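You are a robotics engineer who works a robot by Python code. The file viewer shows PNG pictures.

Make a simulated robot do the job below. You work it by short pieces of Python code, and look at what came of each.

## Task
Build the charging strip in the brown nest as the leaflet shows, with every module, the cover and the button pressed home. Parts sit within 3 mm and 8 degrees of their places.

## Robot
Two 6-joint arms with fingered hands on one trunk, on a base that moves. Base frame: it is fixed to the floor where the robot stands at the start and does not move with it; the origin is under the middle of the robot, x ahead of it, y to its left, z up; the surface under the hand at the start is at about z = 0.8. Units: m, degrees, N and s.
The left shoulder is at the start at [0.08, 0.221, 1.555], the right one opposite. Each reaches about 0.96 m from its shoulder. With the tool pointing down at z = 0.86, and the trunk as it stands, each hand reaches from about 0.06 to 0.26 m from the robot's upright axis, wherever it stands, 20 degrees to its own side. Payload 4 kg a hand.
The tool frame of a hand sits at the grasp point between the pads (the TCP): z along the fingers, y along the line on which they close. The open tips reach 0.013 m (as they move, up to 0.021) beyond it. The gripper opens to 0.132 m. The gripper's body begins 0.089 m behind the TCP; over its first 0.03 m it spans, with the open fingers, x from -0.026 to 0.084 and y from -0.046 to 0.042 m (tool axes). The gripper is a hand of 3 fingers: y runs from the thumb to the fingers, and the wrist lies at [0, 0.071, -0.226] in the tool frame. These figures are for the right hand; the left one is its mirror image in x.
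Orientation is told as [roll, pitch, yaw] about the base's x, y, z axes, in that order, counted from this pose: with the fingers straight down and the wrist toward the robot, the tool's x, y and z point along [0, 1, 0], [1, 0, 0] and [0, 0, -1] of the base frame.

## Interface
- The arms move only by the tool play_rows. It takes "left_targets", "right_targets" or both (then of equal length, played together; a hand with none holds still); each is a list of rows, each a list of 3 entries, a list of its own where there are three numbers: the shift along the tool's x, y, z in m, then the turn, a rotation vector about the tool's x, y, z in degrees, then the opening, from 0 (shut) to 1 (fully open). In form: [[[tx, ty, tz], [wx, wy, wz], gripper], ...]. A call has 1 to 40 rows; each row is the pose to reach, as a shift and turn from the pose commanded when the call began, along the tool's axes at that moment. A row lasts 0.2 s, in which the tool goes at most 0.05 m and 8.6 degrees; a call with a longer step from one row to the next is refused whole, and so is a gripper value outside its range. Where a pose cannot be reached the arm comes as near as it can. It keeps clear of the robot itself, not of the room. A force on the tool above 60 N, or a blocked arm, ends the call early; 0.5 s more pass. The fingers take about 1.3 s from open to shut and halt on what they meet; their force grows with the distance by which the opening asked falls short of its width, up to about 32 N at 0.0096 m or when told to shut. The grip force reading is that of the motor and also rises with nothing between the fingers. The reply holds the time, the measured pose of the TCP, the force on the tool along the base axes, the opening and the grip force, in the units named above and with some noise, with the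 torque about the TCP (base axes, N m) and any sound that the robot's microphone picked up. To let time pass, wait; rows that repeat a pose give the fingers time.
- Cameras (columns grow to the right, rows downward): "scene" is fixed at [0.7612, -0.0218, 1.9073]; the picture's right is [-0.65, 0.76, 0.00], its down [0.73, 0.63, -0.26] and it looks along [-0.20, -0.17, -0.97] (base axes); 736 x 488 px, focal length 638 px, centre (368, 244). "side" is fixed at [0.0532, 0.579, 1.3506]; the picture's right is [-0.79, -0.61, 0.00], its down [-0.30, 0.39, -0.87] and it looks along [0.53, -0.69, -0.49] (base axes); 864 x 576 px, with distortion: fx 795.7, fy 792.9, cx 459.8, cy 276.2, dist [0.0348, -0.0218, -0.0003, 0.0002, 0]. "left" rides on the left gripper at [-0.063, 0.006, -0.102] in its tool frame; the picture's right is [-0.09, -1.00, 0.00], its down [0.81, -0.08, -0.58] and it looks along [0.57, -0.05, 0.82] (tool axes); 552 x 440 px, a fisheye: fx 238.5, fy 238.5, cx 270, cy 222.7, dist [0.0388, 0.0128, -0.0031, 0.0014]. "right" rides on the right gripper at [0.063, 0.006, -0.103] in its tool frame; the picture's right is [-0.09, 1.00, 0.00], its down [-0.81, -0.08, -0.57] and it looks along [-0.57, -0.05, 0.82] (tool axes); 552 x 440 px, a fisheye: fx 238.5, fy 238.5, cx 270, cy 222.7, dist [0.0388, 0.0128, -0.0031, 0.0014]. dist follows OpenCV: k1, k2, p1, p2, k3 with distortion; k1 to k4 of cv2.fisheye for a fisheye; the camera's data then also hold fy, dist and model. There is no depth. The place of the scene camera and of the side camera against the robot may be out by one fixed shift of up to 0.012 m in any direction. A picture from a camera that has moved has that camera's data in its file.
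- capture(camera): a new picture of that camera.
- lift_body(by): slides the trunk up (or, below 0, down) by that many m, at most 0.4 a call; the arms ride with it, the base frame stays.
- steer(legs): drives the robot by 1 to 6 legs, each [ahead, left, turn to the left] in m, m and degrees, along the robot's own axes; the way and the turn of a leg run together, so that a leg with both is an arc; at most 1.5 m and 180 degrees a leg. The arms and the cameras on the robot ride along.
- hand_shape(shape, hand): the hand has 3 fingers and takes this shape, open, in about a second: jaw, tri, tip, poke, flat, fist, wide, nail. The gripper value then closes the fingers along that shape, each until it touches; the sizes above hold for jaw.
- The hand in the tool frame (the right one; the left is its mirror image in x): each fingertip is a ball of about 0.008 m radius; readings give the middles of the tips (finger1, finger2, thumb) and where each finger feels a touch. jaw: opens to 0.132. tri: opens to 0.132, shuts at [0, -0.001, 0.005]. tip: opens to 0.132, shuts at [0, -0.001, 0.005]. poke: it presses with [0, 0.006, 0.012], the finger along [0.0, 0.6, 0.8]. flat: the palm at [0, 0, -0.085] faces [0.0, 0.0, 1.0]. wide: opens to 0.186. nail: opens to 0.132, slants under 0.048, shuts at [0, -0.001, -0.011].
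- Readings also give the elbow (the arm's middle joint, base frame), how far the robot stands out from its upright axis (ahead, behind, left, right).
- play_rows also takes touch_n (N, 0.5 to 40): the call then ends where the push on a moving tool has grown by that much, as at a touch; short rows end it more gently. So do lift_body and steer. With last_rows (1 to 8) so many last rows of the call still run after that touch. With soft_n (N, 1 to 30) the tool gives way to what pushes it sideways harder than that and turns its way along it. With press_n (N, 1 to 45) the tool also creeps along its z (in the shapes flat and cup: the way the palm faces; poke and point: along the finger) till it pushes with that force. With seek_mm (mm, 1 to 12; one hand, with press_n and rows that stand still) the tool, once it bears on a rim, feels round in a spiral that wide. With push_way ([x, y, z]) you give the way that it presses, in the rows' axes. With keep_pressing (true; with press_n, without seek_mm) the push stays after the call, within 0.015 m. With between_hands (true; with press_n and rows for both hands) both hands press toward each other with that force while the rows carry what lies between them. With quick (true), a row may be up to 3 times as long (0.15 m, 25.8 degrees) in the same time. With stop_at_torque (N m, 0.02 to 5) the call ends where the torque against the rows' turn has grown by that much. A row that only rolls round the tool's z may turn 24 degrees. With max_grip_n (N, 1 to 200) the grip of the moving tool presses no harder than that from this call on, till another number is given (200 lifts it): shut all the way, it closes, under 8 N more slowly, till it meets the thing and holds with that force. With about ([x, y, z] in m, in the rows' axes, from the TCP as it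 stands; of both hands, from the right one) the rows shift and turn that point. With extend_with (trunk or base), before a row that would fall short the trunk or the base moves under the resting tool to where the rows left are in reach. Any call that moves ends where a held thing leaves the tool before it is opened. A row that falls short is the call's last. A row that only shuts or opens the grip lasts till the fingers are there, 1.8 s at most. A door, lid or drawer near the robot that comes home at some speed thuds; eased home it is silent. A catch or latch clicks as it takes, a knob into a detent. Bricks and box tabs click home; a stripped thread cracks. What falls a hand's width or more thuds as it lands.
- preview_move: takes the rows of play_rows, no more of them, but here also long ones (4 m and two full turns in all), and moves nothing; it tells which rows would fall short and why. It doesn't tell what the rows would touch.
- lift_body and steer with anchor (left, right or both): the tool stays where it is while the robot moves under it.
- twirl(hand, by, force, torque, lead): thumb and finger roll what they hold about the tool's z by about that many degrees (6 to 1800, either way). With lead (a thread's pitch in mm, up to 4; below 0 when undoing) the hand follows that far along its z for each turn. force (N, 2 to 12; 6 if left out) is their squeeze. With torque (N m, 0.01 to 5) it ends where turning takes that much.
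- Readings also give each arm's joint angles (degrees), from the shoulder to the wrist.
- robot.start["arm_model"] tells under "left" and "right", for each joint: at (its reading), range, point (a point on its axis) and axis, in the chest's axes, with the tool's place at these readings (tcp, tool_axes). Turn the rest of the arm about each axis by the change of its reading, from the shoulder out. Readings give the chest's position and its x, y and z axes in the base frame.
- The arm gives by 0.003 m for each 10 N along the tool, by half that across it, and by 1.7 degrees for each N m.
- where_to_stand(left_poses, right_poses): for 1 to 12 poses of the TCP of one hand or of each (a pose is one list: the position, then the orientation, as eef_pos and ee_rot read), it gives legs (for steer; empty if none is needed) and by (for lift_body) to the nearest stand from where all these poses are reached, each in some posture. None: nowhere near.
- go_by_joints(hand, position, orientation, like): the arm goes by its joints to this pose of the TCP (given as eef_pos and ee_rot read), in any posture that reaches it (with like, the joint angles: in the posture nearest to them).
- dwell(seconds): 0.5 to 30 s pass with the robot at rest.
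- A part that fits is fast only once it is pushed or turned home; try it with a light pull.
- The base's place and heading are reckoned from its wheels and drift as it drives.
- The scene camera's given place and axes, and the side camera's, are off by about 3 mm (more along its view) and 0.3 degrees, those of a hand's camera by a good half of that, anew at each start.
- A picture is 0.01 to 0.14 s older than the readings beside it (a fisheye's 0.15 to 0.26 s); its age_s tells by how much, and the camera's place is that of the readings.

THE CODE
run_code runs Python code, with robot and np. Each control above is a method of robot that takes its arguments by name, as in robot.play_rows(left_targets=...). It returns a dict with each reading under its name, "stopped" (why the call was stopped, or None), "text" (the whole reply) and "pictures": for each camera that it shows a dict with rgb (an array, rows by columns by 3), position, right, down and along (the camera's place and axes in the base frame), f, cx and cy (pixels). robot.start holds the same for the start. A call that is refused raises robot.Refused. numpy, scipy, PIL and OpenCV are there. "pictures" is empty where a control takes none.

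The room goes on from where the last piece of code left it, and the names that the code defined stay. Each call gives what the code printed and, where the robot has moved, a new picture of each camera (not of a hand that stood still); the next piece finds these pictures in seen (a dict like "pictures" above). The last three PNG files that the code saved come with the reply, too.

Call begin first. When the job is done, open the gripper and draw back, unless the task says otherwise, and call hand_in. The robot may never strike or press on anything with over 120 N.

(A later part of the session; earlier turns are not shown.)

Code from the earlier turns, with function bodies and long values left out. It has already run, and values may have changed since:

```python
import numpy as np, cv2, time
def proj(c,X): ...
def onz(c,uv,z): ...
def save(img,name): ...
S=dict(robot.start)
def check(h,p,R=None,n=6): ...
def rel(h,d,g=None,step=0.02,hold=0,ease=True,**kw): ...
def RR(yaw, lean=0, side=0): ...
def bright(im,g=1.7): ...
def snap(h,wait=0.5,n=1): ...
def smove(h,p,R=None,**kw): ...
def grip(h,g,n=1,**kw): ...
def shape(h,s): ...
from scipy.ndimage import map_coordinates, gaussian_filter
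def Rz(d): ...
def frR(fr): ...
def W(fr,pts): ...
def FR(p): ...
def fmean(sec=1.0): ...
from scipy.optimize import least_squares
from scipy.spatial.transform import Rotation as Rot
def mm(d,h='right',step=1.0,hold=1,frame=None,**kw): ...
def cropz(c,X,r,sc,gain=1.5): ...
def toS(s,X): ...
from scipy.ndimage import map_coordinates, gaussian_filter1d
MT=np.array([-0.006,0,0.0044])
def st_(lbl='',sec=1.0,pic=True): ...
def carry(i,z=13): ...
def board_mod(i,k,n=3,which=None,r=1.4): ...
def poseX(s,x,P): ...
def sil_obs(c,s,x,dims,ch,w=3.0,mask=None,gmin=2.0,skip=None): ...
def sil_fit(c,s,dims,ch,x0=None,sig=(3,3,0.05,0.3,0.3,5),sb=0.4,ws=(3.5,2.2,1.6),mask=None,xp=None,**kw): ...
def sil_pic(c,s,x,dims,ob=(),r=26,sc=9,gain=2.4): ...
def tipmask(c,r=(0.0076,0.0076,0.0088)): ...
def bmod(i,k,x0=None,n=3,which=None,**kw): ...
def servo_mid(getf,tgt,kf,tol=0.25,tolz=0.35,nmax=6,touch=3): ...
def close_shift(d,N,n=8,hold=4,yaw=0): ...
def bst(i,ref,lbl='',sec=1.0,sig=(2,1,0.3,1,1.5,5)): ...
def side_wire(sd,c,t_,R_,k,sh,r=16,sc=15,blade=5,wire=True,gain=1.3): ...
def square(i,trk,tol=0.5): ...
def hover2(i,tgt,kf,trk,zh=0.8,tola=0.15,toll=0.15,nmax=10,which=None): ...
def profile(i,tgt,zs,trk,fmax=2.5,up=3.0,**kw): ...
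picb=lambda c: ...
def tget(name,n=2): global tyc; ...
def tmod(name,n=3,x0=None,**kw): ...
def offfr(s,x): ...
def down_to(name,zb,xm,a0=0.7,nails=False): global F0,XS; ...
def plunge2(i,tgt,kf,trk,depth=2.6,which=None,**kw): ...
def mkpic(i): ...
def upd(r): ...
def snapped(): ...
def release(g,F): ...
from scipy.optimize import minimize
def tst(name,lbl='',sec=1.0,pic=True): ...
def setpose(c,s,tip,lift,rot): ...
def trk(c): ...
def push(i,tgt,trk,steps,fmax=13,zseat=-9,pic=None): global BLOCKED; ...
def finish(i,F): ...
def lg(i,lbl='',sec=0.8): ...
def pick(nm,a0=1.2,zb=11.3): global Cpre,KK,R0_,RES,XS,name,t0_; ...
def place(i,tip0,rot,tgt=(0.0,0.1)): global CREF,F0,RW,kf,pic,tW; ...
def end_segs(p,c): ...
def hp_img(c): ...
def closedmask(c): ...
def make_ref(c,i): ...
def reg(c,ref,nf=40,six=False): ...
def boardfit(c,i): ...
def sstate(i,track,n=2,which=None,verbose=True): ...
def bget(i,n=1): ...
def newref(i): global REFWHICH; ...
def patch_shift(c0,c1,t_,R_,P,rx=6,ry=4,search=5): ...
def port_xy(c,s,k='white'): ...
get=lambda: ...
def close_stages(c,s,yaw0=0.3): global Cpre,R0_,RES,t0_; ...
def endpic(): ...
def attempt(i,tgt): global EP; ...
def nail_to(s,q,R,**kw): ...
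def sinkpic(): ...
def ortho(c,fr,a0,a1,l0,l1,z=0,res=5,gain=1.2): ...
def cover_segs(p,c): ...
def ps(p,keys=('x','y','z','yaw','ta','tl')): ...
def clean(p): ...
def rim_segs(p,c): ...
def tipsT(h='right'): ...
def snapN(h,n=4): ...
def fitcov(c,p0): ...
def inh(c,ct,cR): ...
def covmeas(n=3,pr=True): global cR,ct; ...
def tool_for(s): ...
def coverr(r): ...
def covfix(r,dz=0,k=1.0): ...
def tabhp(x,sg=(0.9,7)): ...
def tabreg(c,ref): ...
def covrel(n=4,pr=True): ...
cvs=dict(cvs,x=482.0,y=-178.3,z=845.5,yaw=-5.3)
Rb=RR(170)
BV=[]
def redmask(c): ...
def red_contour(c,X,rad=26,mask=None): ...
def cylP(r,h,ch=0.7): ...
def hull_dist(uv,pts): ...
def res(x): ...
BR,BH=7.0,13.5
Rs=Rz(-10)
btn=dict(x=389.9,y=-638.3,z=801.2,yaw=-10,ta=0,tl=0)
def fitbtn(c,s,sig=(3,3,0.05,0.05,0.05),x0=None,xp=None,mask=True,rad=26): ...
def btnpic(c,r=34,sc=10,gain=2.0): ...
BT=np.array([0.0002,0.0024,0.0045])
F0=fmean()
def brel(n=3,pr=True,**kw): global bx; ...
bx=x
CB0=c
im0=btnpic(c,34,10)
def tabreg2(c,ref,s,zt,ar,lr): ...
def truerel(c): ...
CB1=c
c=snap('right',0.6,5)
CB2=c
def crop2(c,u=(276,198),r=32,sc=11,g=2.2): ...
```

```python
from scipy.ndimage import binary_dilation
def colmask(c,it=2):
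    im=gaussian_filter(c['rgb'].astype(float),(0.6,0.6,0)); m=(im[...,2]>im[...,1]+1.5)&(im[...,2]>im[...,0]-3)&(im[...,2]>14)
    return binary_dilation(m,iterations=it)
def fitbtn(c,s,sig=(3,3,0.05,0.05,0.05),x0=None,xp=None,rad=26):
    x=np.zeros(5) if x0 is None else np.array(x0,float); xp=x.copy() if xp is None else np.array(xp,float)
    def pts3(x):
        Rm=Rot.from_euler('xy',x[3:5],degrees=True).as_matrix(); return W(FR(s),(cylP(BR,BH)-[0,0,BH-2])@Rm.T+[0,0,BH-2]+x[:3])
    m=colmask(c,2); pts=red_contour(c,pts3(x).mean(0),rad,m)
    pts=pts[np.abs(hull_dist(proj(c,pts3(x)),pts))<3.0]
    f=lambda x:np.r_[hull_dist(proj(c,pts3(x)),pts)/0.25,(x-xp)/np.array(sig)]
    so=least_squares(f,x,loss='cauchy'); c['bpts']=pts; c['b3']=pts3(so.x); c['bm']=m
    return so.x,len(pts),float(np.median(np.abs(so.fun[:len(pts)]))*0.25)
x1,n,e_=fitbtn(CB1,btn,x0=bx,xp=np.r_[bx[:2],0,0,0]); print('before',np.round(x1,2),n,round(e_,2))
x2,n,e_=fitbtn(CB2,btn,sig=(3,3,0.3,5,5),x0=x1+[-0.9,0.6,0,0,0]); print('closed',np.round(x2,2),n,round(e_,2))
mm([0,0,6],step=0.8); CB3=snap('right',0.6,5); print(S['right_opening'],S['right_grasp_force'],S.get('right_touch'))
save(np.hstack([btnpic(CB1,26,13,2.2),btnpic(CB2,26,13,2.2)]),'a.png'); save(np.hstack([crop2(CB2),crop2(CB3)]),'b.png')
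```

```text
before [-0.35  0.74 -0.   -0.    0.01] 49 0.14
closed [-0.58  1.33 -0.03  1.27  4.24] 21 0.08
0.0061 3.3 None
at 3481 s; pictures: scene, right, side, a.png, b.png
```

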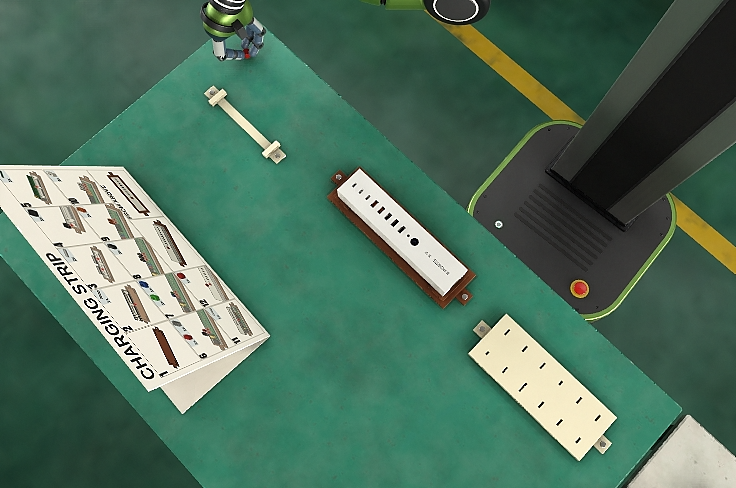

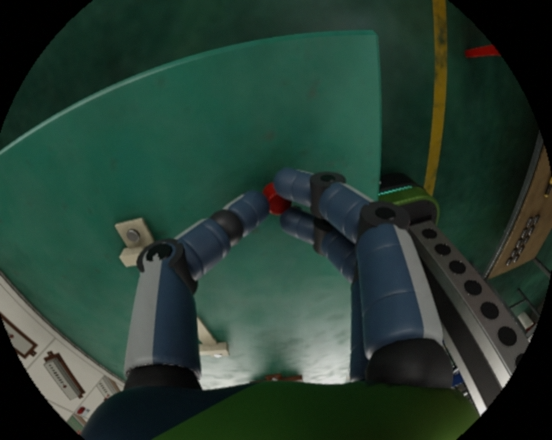

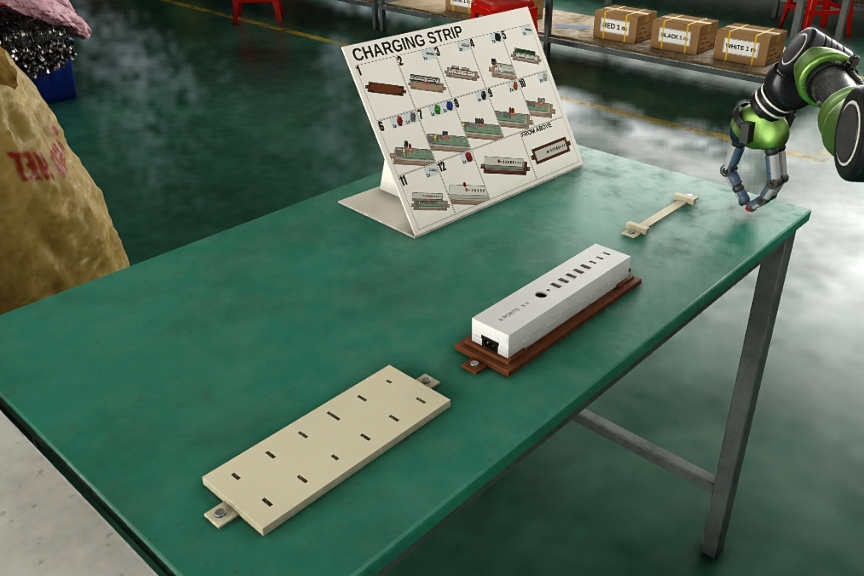

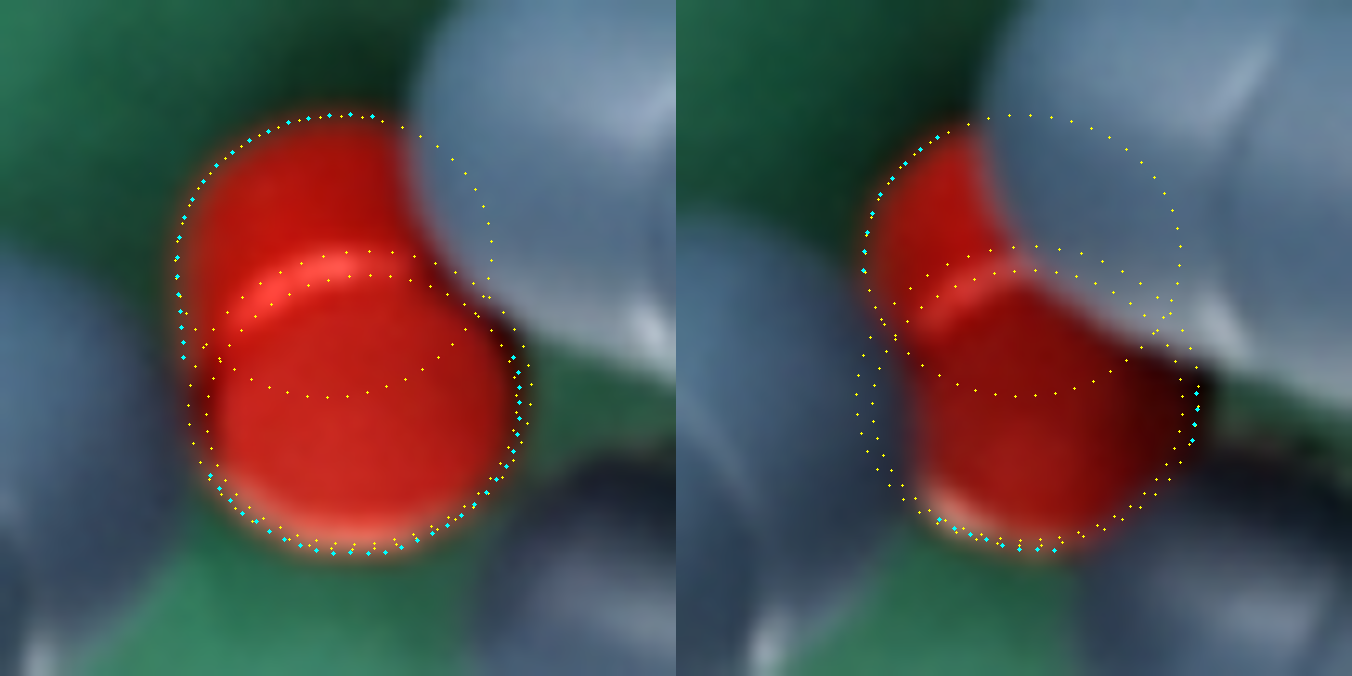

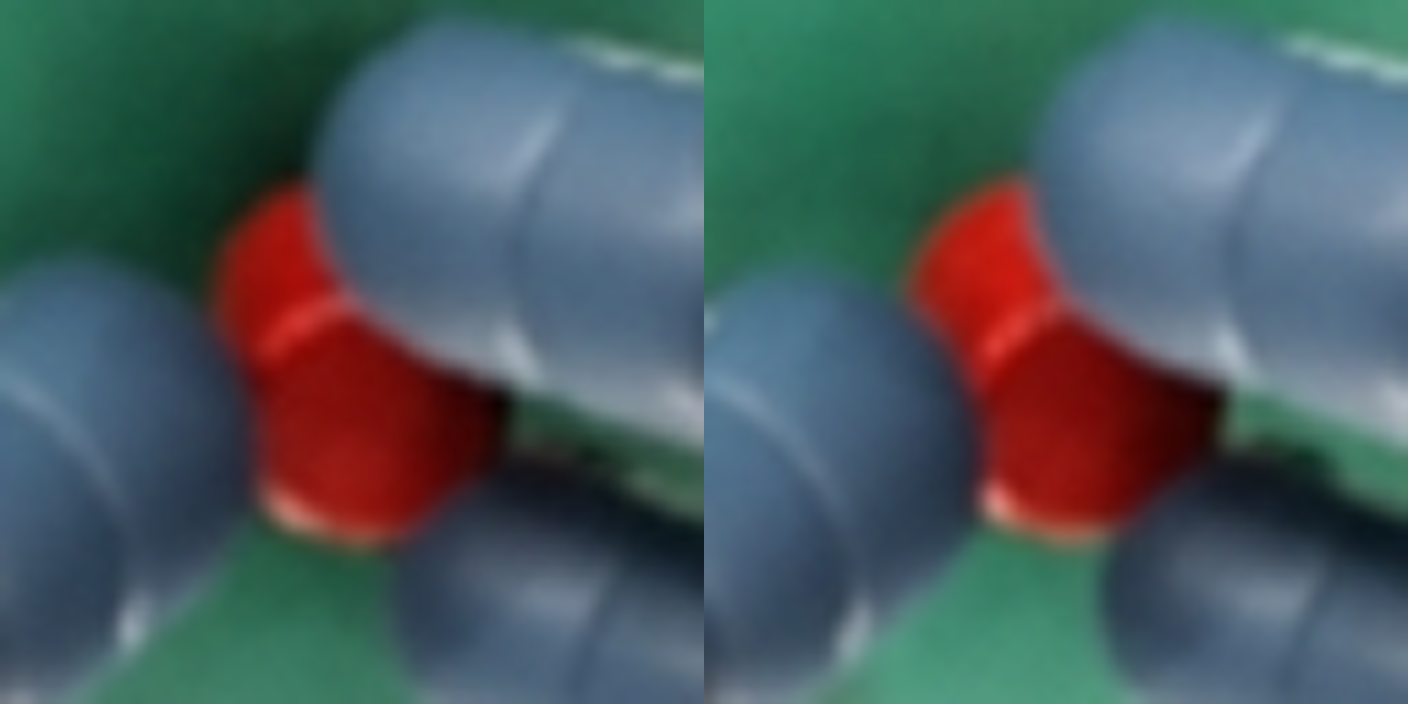

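```python
def red_contour2(c,P3,mask,w=3.0,n=96):
    uv=proj(c,P3); hull=cv2.convexHull(uv.astype(np.float32)).reshape(-1,2).astype(float); cen=hull.mean(0)
    im=gaussian_filter(c['rgb'].astype(float),(0.4,0.4,0)); ch=(im[...,0]-im[...,1])/(im[...,0]+im[...,1]+25)
    seg=np.vstack([hull,hull[:1]]); d=np.r_[0,np.cumsum(np.linalg.norm(np.diff(seg,axis=0),axis=1))]; t=np.linspace(0,d[-1],n,endpoint=False)
    f=lambda t:np.c_[np.interp(t%d[-1],d,seg[:,0]),np.interp(t%d[-1],d,seg[:,1])]
    Q=f(t); tg=f(t+1.2)-f(t-1.2); N=np.c_[tg[:,1],-tg[:,0]]; N/=np.linalg.norm(N,axis=1,keepdims=True); N*=np.sign(((Q-cen)*N).sum(1))[:,None]
    out=[]; s=np.arange(-w-2,w+2.01,0.1)
    for q,nn in zip(Q,N):
        L=q+s[:,None]*nn; v=map_coordinates(ch,[L[:,1],L[:,0]],order=1); g=v[:-16]-v[16:]; k=int(np.argmax(g))+8
        if k<20 or k>len(s)-21 or g[k-8]<0.08: continue
        vi,vo=v[k-20:k-14].mean(),v[k+15:k+21].mean()
        if vi<0.12 or vo>0.08: continue
        j=k-20+np.nonzero(v[k-20:k+21]<(vi+vo)/2)[0][0]; o=L[min(j+15,len(s)-1)]
        if mask[int(round(o[1])),int(round(o[0]))] or mask[int(round(L[j][1])),int(round(L[j][0]))]: continue
        out.append(L[j])
    return np.array(out)
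def b3(s,x,r=None,h=None):
    r=BR if r is None else r; h=BH if h is None else h
    Rm=Rot.from_euler('xy',x[3:5],degrees=True).as_matrix(); return W(FR(s),(cylP(r,h)-[0,0,h-2])@Rm.T+[0,0,h-2]+x[:3])
def fitbtn(c,s,sig=(3,3,0.05,0.05,0.05),x0=None,xp=None):
    x=np.zeros(5) if x0 is None else np.array(x0,float); xp=x.copy() if xp is None else np.array(xp,float); m=colmask(c,1)
    for w in (3,2,1.5):
        pts=red_contour2(c,b3(s,x),m,w)
        f=lambda x:np.r_[hull_dist(proj(c,b3(s,x)),pts)/0.25,(x-xp)/np.array(sig)]
        so=least_squares(f,x,loss='cauchy'); x=so.x
    c['bpts']=pts; c['b3']=b3(s,x); c['bm']=m
    return x,len(pts),float(np.median(np.abs(so.fun[:len(pts)]))*0.25)
# recalibrate size for this channel
VV=BV[1:]+[CB0,CB1]; XX=[fitbtn(c,btn,x0=[0.5,0,0,0,0])[0] for c in VV]
def res(z): return np.r_[np.concatenate([hull_dist(proj(c,b3(btn,np.r_[z[2+3*i:5+3*i],0,0],z[0],z[1])),c['bpts'])/0.2 for i,c in enumerate(VV)]),z[4::3]/0.5]
so=least_squares(res,np.r_[7,13.5,np.concatenate([x[:3] for x in XX])],loss='cauchy'); print(np.round(so.x,2)); BR,BH=so.x[:2]
x1,n,e_=fitbtn(CB1,btn,x0=x1); print('before',np.round(x1,2),n,round(e_,2))
x2,n,e_=fitbtn(CB2,btn,sig=(3,3,0.3,6,6),x0=x1+[-0.9,0.6,0,0,0]); print('closed',np.round(x2,2),n,round(e_,2))
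def binh(c,s,x):
    Rw=frR(FR(s))@Rot.from_euler('xy',x[3:5],degrees=True).as_matrix(); X=W(FR(s),[0,0,BH-2]+x[:3]); return c['tR'].T@(X-c['tp']),c['tR'].T@Rw[:,2]
def bpred(c,s,bt,ba):
    q=toS(s,c['tp']+c['tR']@bt)-[0,0,BH-2]; ax=Rz(-s['yaw'])@c['tR']@ba; return np.r_[q,np.degrees(-np.arcsin(ax[1])),np.degrees(np.arctan2(ax[0],ax[2]))]
bt,ba=binh(CB2,btn,x2); print(np.round(bt*1000,2))
def bmeas(s,n=4,sig=(2,2,0.2,4,4),c=None,pr=True):
    global bt,ba
    c=snap('right',0.5,n) if c is None else c; x,n_,e_=fitbtn(c,s,sig=sig,x0=bpred(c,s,bt,ba)); bt,ba=binh(c,s,x)
    foot=toS(s,c['b3'][:48].mean(0))
    if pr: print('button',np.round(x,2),'foot',np.round(foot,2),n_,round(e_,2),'in hand',np.round(bt*1000,2))
    return c,x,foot
bmeas(btn,c=CB3); fmean(2); c,x,ft=bmeas(btn)
save(np.hstack([btnpic(CB2,26,10,2.2),btnpic(CB3,26,10,2.2),btnpic(c,26,10,2.2)]),'a.png')
```

```text
[ 6.91 14.62  0.07 -1.55  3.01  0.35  2.51 -3.53  0.3  -0.91  0.11  2.13 -0.46 -0.26 -0.06  0.39  0.07]
before [-0.07  0.46  0.   -0.01  0.02] 65 0.19
closed [-0.64  1.31  0.04 -1.83  2.75] 31 0.08
[-0.79  2.06  4.51]
button [-0.15  0.46  5.52  3.22 -1.45] foot [0.17 1.17 5.55] 31 0.08 in hand [-0.17  2.53  4.55]
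button [ 0.13  0.27  5.53  3.09 -0.57] foot [0.26 0.95 5.55] 31 0.1 in hand [0.02 2.25 4.52]
at 3484 s; pictures: scene, side, a.png
```

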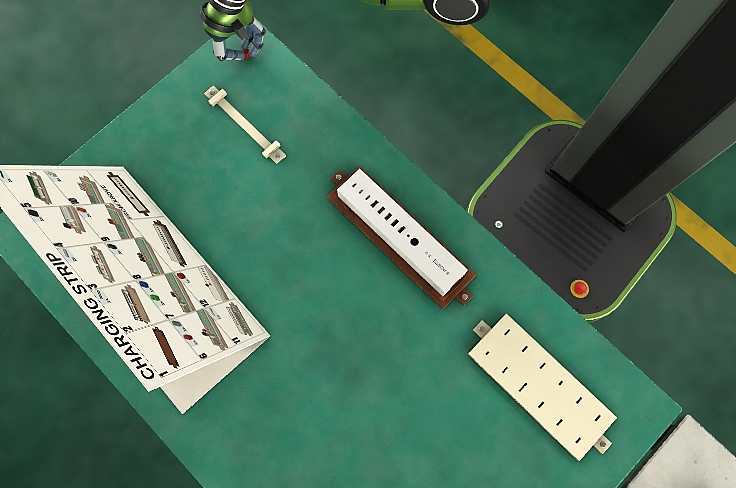

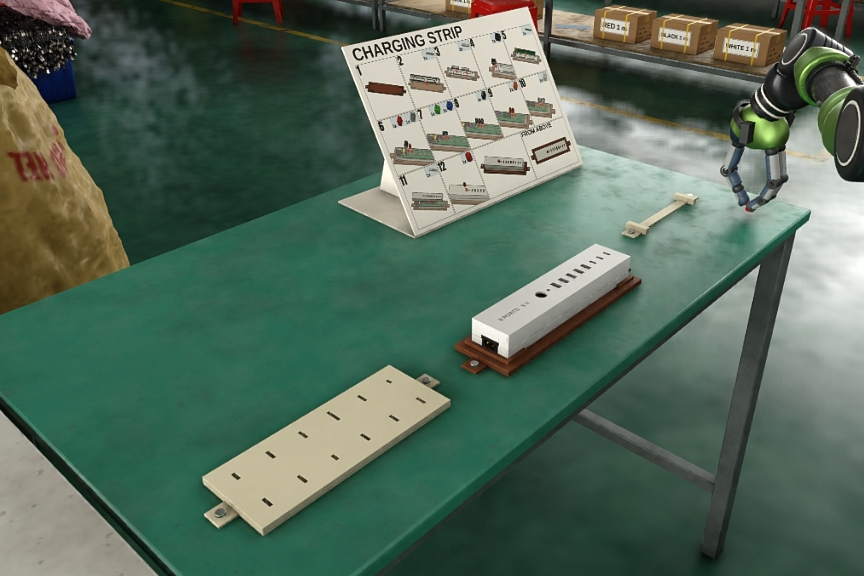

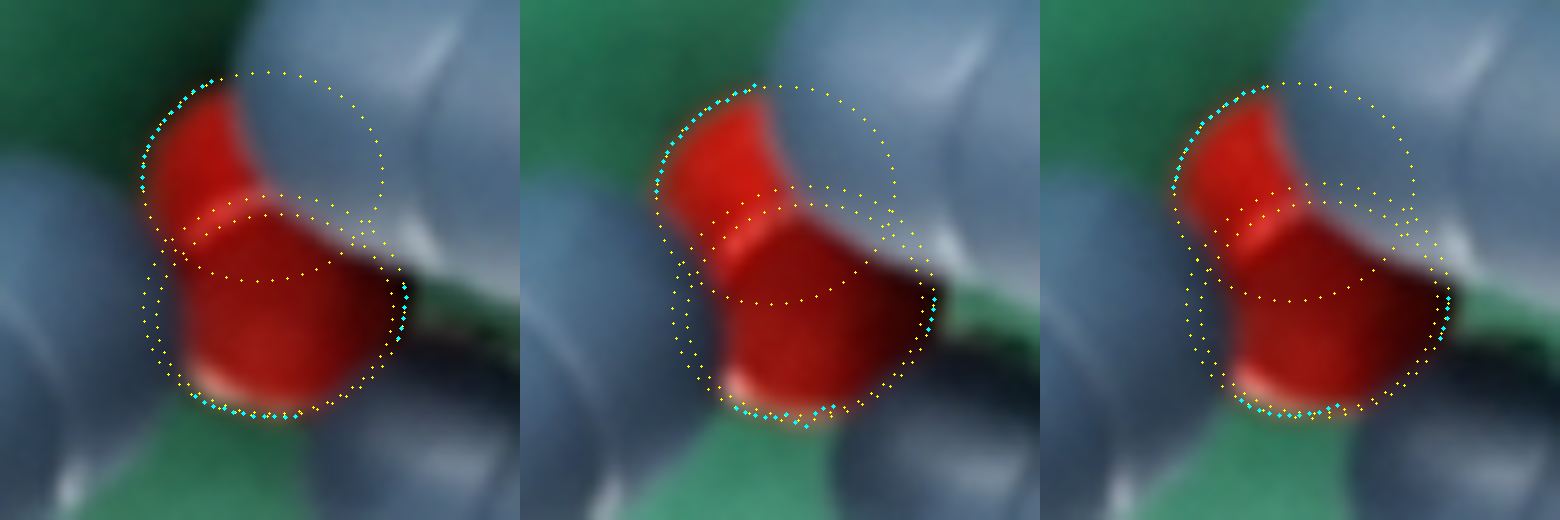

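```python
BR,BH=6.95,13.6
mm([0,0,30],step=3); rel('right',[0,0,0.06],step=0.015)
Rs=Rz(20); Rh=Rot.from_rotvec(np.radians(3.8)*Rs[:,1]).as_matrix()@RR(200)
smove('right',np.array([0.44,-0.42,0.92]),Rot.from_rotvec(np.radians(3.8)*Rz(0)[:,1]).as_matrix()@RR(180),step=0.025)
smove('right',W(FR(cvs),[0,32,65])-Rh@BT,Rh,step=0.025); print(np.round(S['right_joint angles']),S['right_opening'],S['right_grasp_force'])
F0=fmean()
smove('right',W(FR(cvs),[0,32,38])-Rh@BT,Rh,step=0.006,touch_n=2)
c=snap('right',0.6,5); HV1=c
save(cv2.resize(bright(c['rgb'],1.5)[0:330,130:420],None,fx=3.6,fy=3.6,interpolation=cv2.INTER_CUBIC),'a.png')
```

```text
>> stopped in row 6 (right hand): the held thing left the tool; the commanded pose is now the measured one
STOPPED: stopped in row 6 (right hand): the held thing left the tool; the commanded pose is now the measured one
[ -0.  -0.   0. 119.  12. -84. 162.] 0.0 3.0
at 3498 s; pictures: scene, right, side, a.png
```

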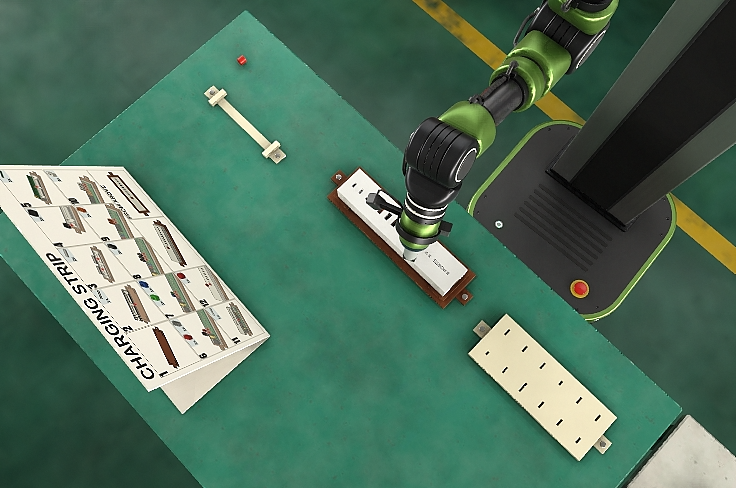

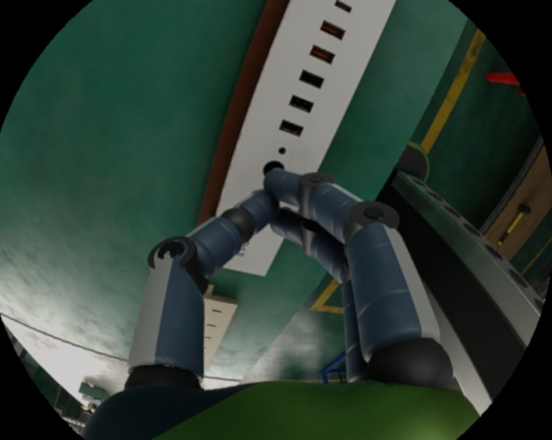

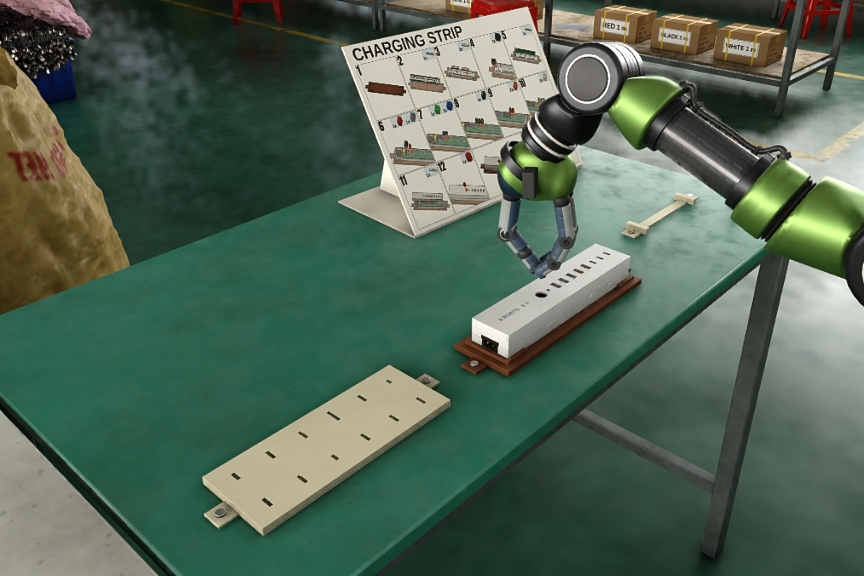

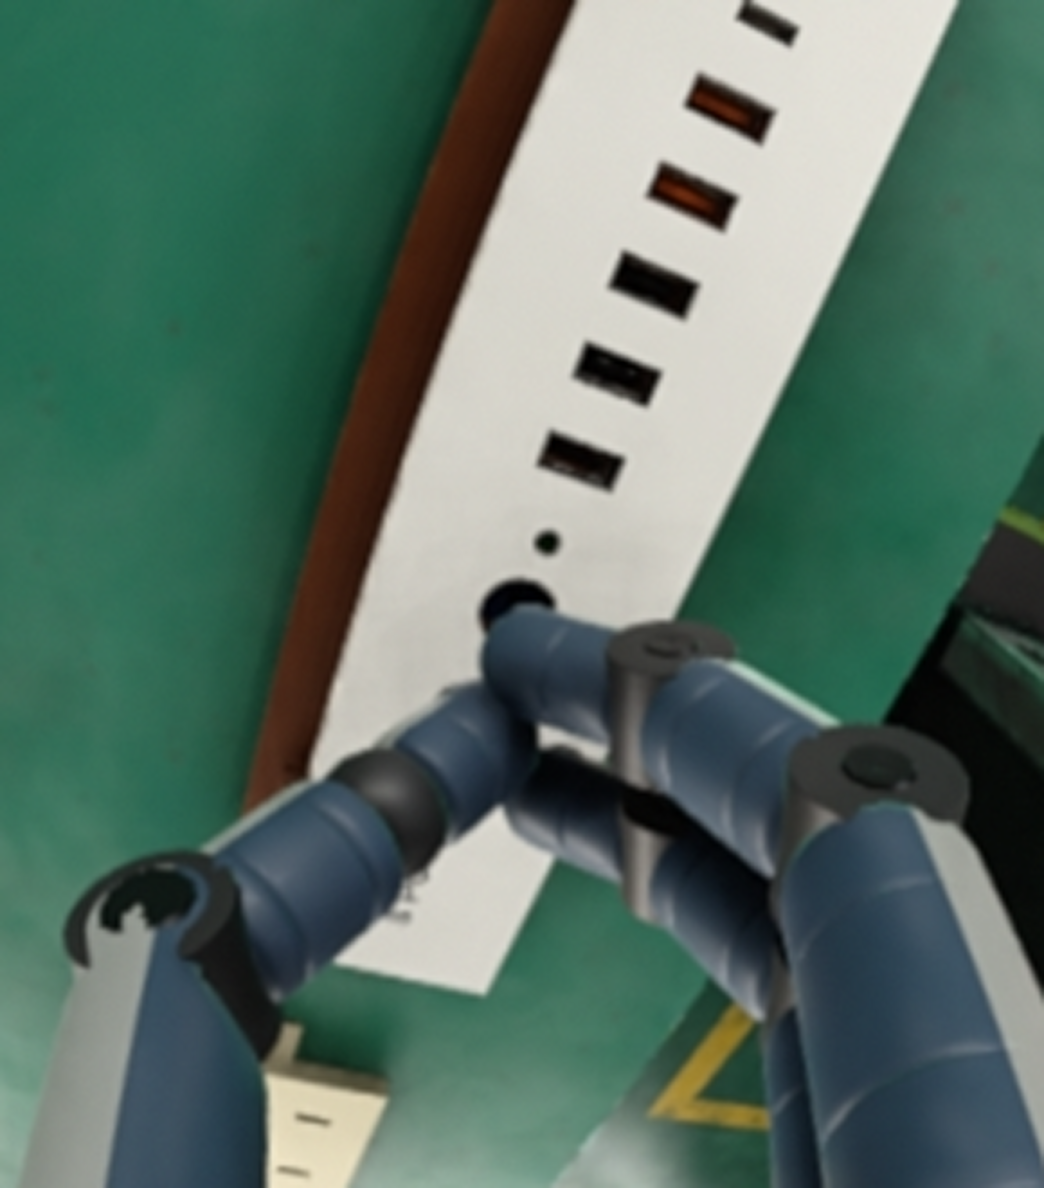

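```python
mm([0,0,35],step=6); grip('right',0.6,max_grip_n=20)
smove('right',np.array([0.44,-0.42,0.93]),RR(180),step=0.03)
smove('right',np.array([0.402,-0.60,0.92]),Rb); BW=[]
for p in [(0.402,-0.575,0.86),(0.402,-0.634,0.845)]:
    smove('right',np.array(p),Rb); BW.append(snap('right',0.6,6))
ims=[]
for c in BW:
    m=redmask(c); u=proj(c,np.array([0.40,-0.634,0.807])); yy,xx=np.nonzero(m); k=np.hypot(xx-u[0],yy-u[1])<50
    uv=np.array([xx[k].mean(),yy[k].mean()]); X=onz(c,uv,0.808); print(uv,k.sum(),np.round(X,4)); ims.append(cropz(c,np.ravel(X),24,13,1.6)[0])
save(np.hstack(ims),'a.png')
```

```text
[238.2734  84.4473] 512 [ 0.4059 -0.6365  0.808 ]
[263.5302 174.5884] 447 [ 0.4056 -0.6379  0.808 ]
at 3514 s; pictures: scene, right, side, a.png
```

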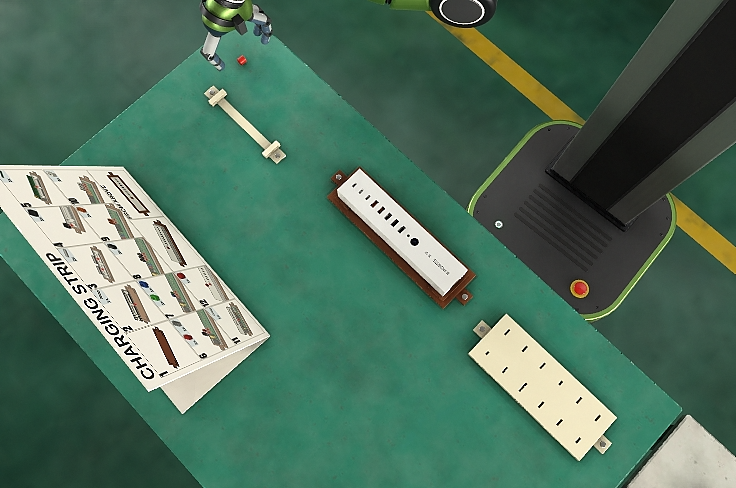

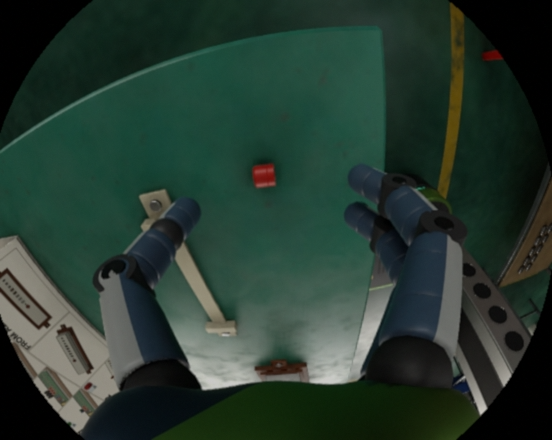

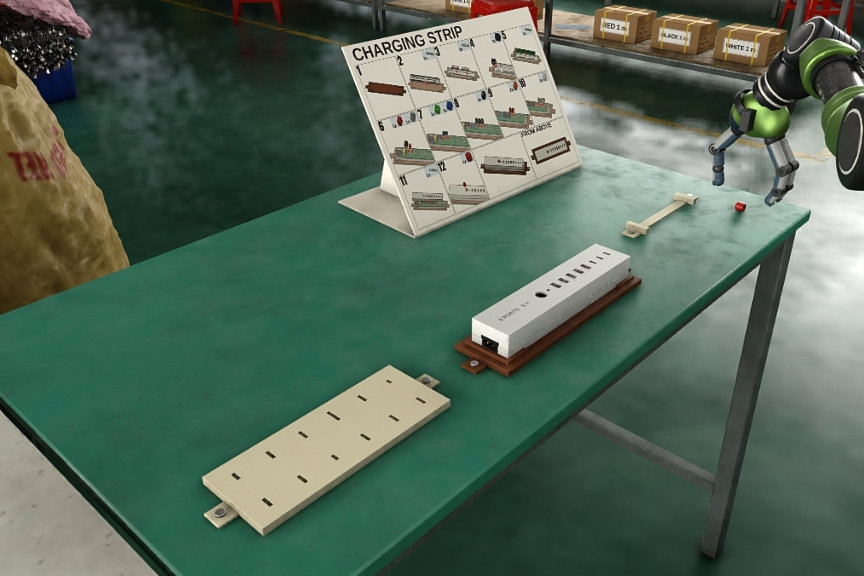

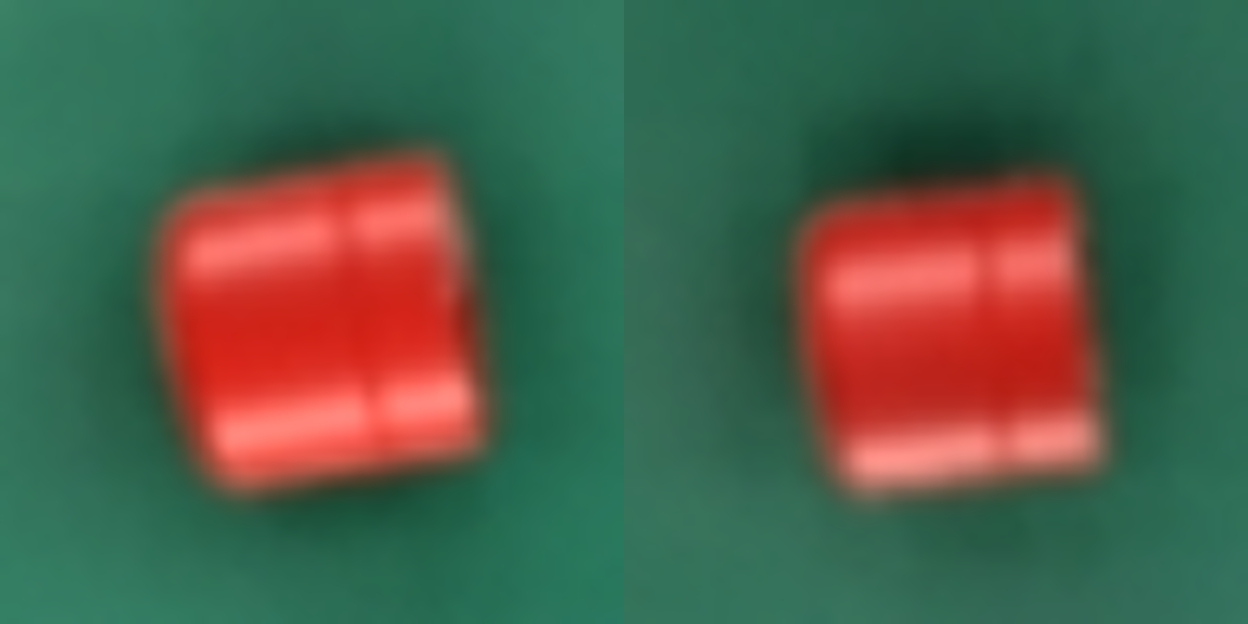

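```python
smove('right',np.array([0.402,-0.634,0.90]),Rb); ims=[]
for sname in ('tip','tri','nail'):
    shape('right',sname)
    for g in (0.3,0.12,0.0):
        grip('right',g,n=2,max_grip_n=4); print(sname,g,S['right_opening'],np.round(np.array(S['right_fingertips'])*1000,1).tolist())
        if g==0.12: ims.append(bright(snap('right',0.3,1)['rgb'][130:400,110:470],1.5))
shape('right','jaw'); grip('right',0.5,max_grip_n=20)
save(cv2.resize(np.hstack(ims),None,fx=1.5,fy=1.5,interpolation=cv2.INTER_CUBIC),'a.png')
```

```text
tip 0.3 0.039 [[13.0, 27.7, 4.8], [-12.1, 28.0, 4.7], [0.3, -27.2, 4.2]]
tip 0.12 0.0157 [[12.5, 15.3, 5.3], [-12.1, 16.4, 5.4], [-0.1, -14.9, 2.8]]
Traceback (most recent call last):
  File "code344", line 6, in <module>
    if g==0.12: ims.append(bright(snap('right',0.3,1)['rgb'][130:400,110:470],1.5))
                                  ~~~~^^^^^^^^^^^^^^^
  File "code16", line 3, in snap
    if wait: upd(robot.dwell(seconds=wait))
                 ~~~~~~~~~~~^^^^^^^^^^^^^^
Refused: 0.3 is not a number from 0.5 to 30
at 3520 s; pictures: scene, right, side
```

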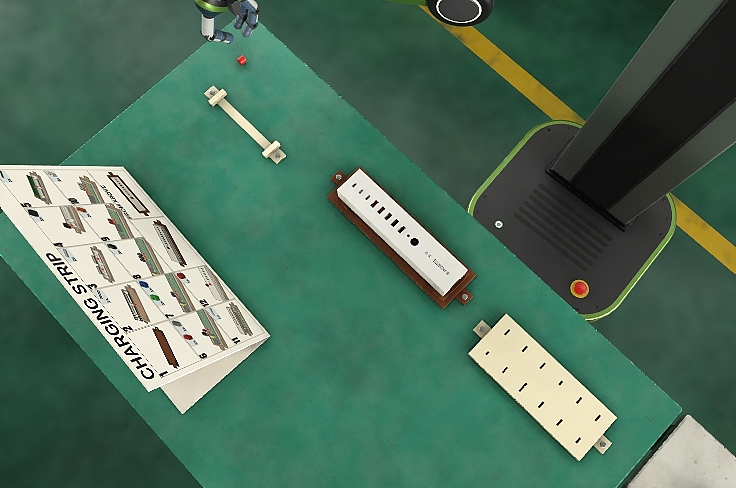

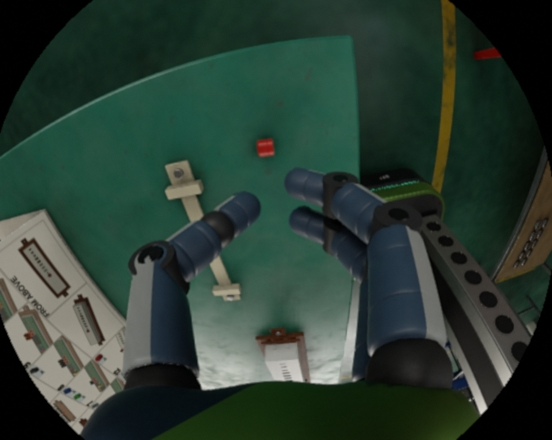

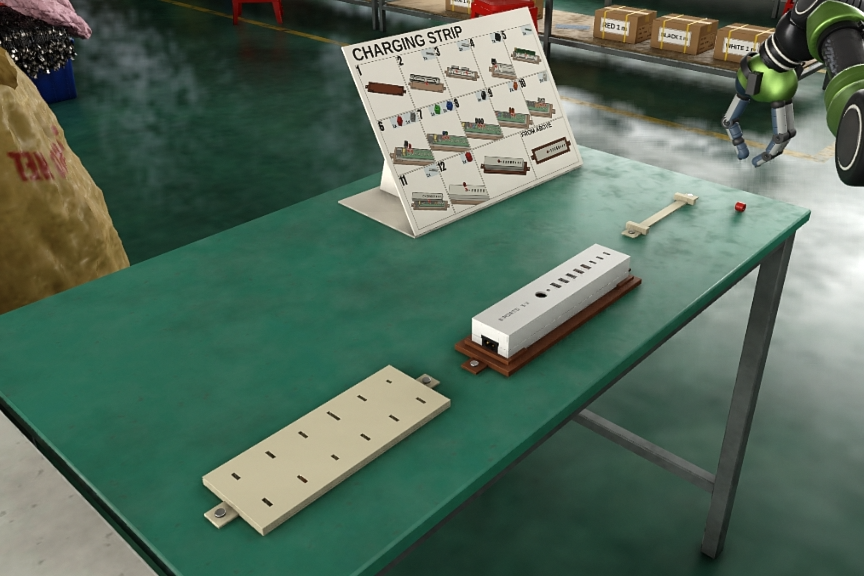

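```python
ims=[]
for sname in ('tip','nail'):
    if sname!='tip': shape('right',sname)
    for g in (0.3,0.12,0.05,0.0):
        grip('right',g,n=2,max_grip_n=4); print(sname,g,S['right_opening'],np.round(np.array(S['right_fingertips'])*1000,1).tolist())
        if g==0.05: ims.append(bright(snap('right',0.5,1)['rgb'][130:400,110:470],1.5))
shape('right','jaw'); grip('right',0.5,max_grip_n=20)
save(cv2.resize(np.hstack(ims),None,fx=2,fy=2,interpolation=cv2.INTER_CUBIC),'a.png')
```

```text
tip 0.3 0.0394 [[12.5, 27.6, 5.2], [-12.3, 28.4, 5.1], [-0.2, -29.2, 3.9]]
tip 0.12 0.0148 [[11.9, 15.1, 5.3], [-11.7, 15.7, 5.0], [0.3, -15.5, 4.1]]
tip 0.05 0.0057 [[11.0, 10.9, 5.8], [-11.4, 9.8, 5.6], [0.2, -11.9, 3.7]]
tip 0.0 0.0 [[12.5, 3.9, 4.9], [-11.9, 3.2, 4.4], [-0.5, -4.7, 2.0]]
nail 0.3 0.04 [[12.6, 28.1, -11.1], [-11.8, 26.4, -10.6], [-0.3, -29.5, -12.1]]
nail 0.12 0.017 [[11.6, 16.3, -11.4], [-10.9, 14.0, -12.1], [0.4, -15.0, -12.2]]
nail 0.05 0.0065 [[11.4, 11.5, -10.3], [-11.6, 10.8, -11.1], [0.6, -11.8, -11.2]]
nail 0.0 0.0 [[12.5, 4.8, -12.0], [-12.2, 5.0, -12.0], [-0.3, -5.3, -12.6]]
at 3538 s; pictures: scene, right, side, a.png
```

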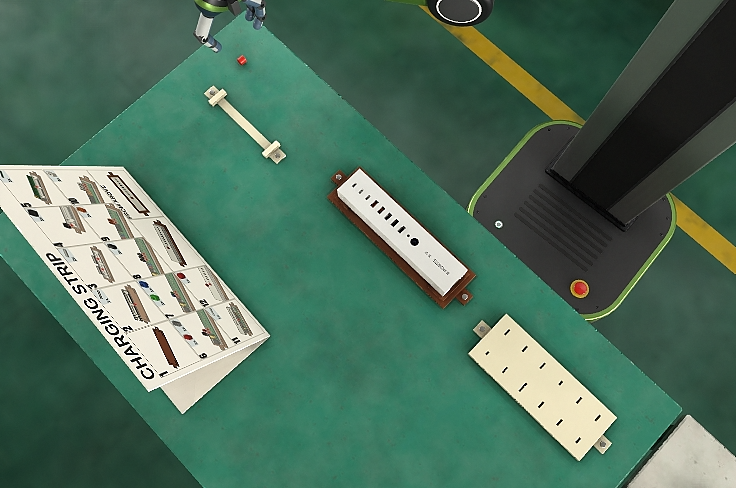

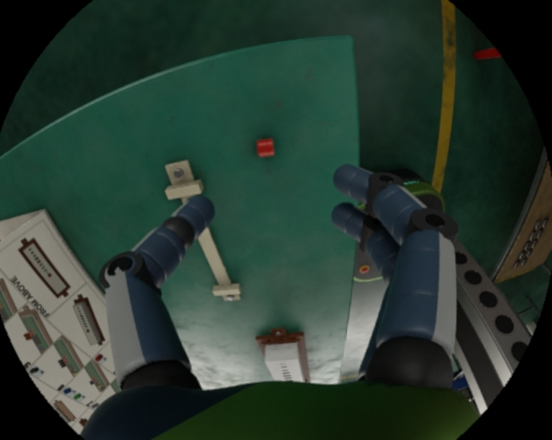

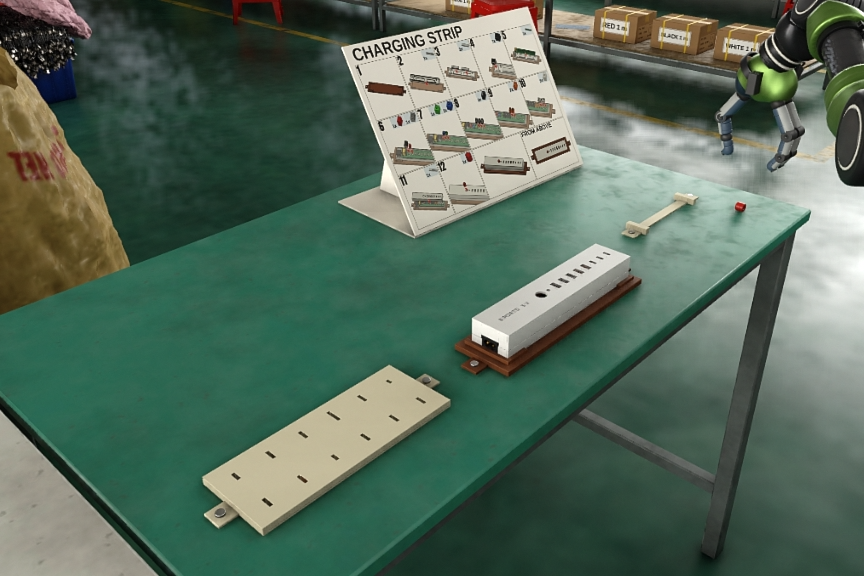

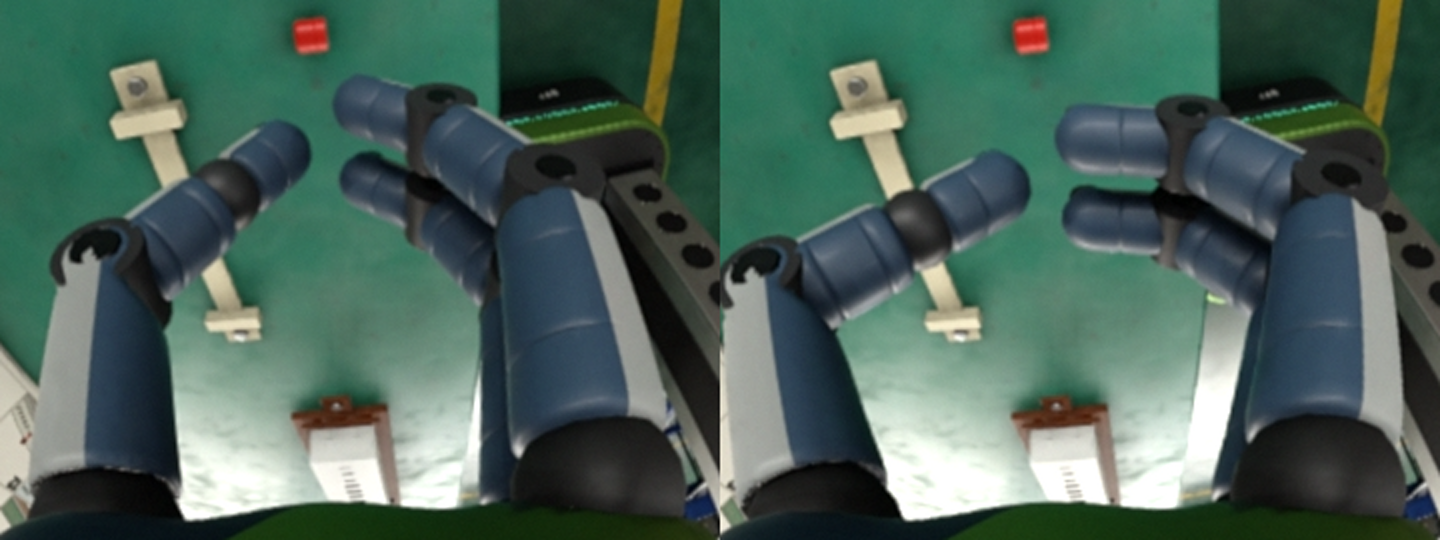

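```python
def contour3(c,P3,mask,w=3.0,n=96):
    uv=proj(c,P3); hull=cv2.convexHull(uv.astype(np.float32)).reshape(-1,2).astype(float); cen=hull.mean(0)
    im=gaussian_filter(c['rgb'].astype(float),(0.4,0.4,0))
    seg=np.vstack([hull,hull[:1]]); d=np.r_[0,np.cumsum(np.linalg.norm(np.diff(seg,axis=0),axis=1))]; t=np.linspace(0,d[-1],n,endpoint=False)
    f=lambda t:np.c_[np.interp(t%d[-1],d,seg[:,0]),np.interp(t%d[-1],d,seg[:,1])]
    Q=f(t); tg=f(t+1.2)-f(t-1.2); N=np.c_[tg[:,1],-tg[:,0]]; N/=np.linalg.norm(N,axis=1,keepdims=True); N*=np.sign(((Q-cen)*N).sum(1))[:,None]
    out=[]; s=np.arange(-w-2.2,w+2.21,0.1)
    for q,nn in zip(Q,N):
        L=q+s[:,None]*nn; V=np.stack([map_coordinates(im[...,k],[L[:,1],L[:,0]],order=1) for k in range(3)],1)
        v=(V[:,0]-V[:,1])/(V[:,0]+V[:,1]+60); g=v[:-16]-v[16:]; k=int(np.argmax(g))+8
        if k<20 or k>len(s)-22 or g[k-8]<0.06: continue
        Vi,Vo=V[k-20:k-14].mean(0),V[k+15:k+21].mean(0)
        if Vi[0]-Vi[1]<15 or Vo[0]-Vo[1]>12: continue
        dv=Vi-Vo; u=(V[k-20:k+21]-Vo)@dv/(dv@dv); j=k-20+np.nonzero(u<0.5)[0][0]; o=L[min(j+15,len(s)-1)]
        if mask[int(round(o[1])),int(round(o[0]))] or mask[int(round(L[j][1])),int(round(L[j][0]))]: continue
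        out.append(L[j]-0.05*nn)
    return np.array(out)
def axR(ax):
    ax=np.array(ax,float)/np.linalg.norm(ax); e=np.cross(ax,[0.3,0.8,0.52]); e/=np.linalg.norm(e); return np.c_[e,np.cross(ax,e),ax]
def cyl3(C,ax,r=None,h=None):
    r=BR if r is None else r; h=BH if h is None else h
    return (np.array(C)+(cylP(r,h)-[0,0,h/2])@axR(ax).T)/1000
def fitcyl(c,C,ax,sp=(3,3,0.05),sa=(10,10),ws=(3,2,1.5),Cp=None,axp=None):
    # C centre (mm, base), ax towards the top; sa = (sideways, up/down or second) angular sigmas
    C=np.array(C,float); ax=np.array(ax,float)/np.linalg.norm(ax); Cp=C.copy() if Cp is None else np.array(Cp,float)
    e1=np.cross([0,0,1.],ax) if abs(ax[2])<0.97 else np.cross(Rs[:,1],ax); e1/=np.linalg.norm(e1); e2=np.cross(ax,e1); m=colmask(c,1)
    A=lambda x: ax+np.tan(np.radians(x[3]))*e1+np.tan(np.radians(x[4]))*e2
    x=np.zeros(5)
    for w in ws:
        pts=contour3(c,cyl3(C+x[:3],A(x)),m,w)
        if len(pts)<6: c['bpts']=np.zeros((0,2)); c['b3']=cyl3(C,ax); return C,ax,0,9
        f=lambda x:np.r_[hull_dist(proj(c,cyl3(C+x[:3],A(x))),pts)/0.25,(C+x[:3]-Cp)/np.array(sp),x[3:]/np.array(sa)]
        so=least_squares(f,x,loss='cauchy'); x=so.x
    a=A(x)/np.linalg.norm(A(x)); c['bpts']=pts; c['b3']=cyl3(C+x[:3],a)
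    return C+x[:3],a,len(pts),float(np.median(np.abs(so.fun[:len(pts)]))*0.25)
def azel(a): return np.round([np.degrees(np.arctan2(a[1],a[0])),np.degrees(np.arcsin(a[2]))],1)
BR,BH=6.95,13.5
LY=[fitcyl(c,[405.8,-637.2,808],Rz(-3)[:,0],sa=(10,0.1)) for c in BW]
for C,a,n,e_ in LY: print(np.round(C,2),azel(a),n,round(e_,2))
def res(z): return np.concatenate([hull_dist(proj(c,cyl3(np.r_[z[2+2*i:4+2*i],801+z[0]],LY[i][1],z[0],z[1])),c['bpts'])/0.2 for i,c in enumerate(BW)])
so=least_squares(res,np.r_[7,13.5,LY[0][0][:2],LY[1][0][:2]],loss='cauchy'); print(np.round(so.x,2))
save(np.hstack([btnpic(c,24,13,1.6) for c in BW]),'a.png')
Cl=(LY[0][0]+LY[1][0])/2; al=LY[0][1]+LY[1][1]; al/=np.linalg.norm(al)
def pinchR(top,phi,gap=25.4,dz=-1.5):
    # top: horizontal direction of the side with the free finger; phi>0 raises that side
    ut=np.array([12,-gap,dz]); ut/=np.linalg.norm(ut); nt=np.array([gap,12,0.]); nt/=np.linalg.norm(nt); zt=np.cross(ut,nt)
    top=np.array([top[0],top[1],0.]); top/=np.linalg.norm(top); dn=np.array([0,0,-1.]); uw=np.cross(top,dn)
    R=np.c_[uw,top,dn]@np.c_[ut,nt,zt].T
    return Rot.from_rotvec(np.radians(phi)*np.cross(top,[0,0,1.])).as_matrix()@R
for phi in (0,20,40,55,65):
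    R=pinchR(al,phi); q,e=check('right',np.r_[Cl[:2],813]/1000-R@MT,R); print(phi,np.round(R[:,2],2),np.round(R[:,0],2),np.round(q),round(e,2))
```

```text
[ 405.67 -636.87  807.99] [-7.3  0.1] 78 0.16
[ 405.48 -637.2   808.01] [-4.7  2. ] 93 0.31
[   7.23   13.24  405.66 -636.6   405.46 -637.45]
0 [-0.01 -0.05 -1.  ] [ 0.94  0.33 -0.02] [  55.   56.    0.   12.    8. -104.   14.] 0.74
20 [ 0.33 -0.09 -0.94] [0.9  0.33 0.29] [  61.   35.    0.   51.   20. -112.    6.] 0.0
40 [ 0.63 -0.12 -0.76] [0.75 0.35 0.56] [  68.   28.    0.   58.   32. -107.   -6.] 0.0
55 [ 0.81 -0.14 -0.57] [0.58 0.37 0.73] [  72.   26.    0.   55.   42. -102.  -18.] 0.0
65 [ 0.89 -0.15 -0.42] [0.45 0.38 0.81] [ 75.  26.   0.  49.  49. -98. -28.] 0.0
at 3538 s; pictures: a.png
```

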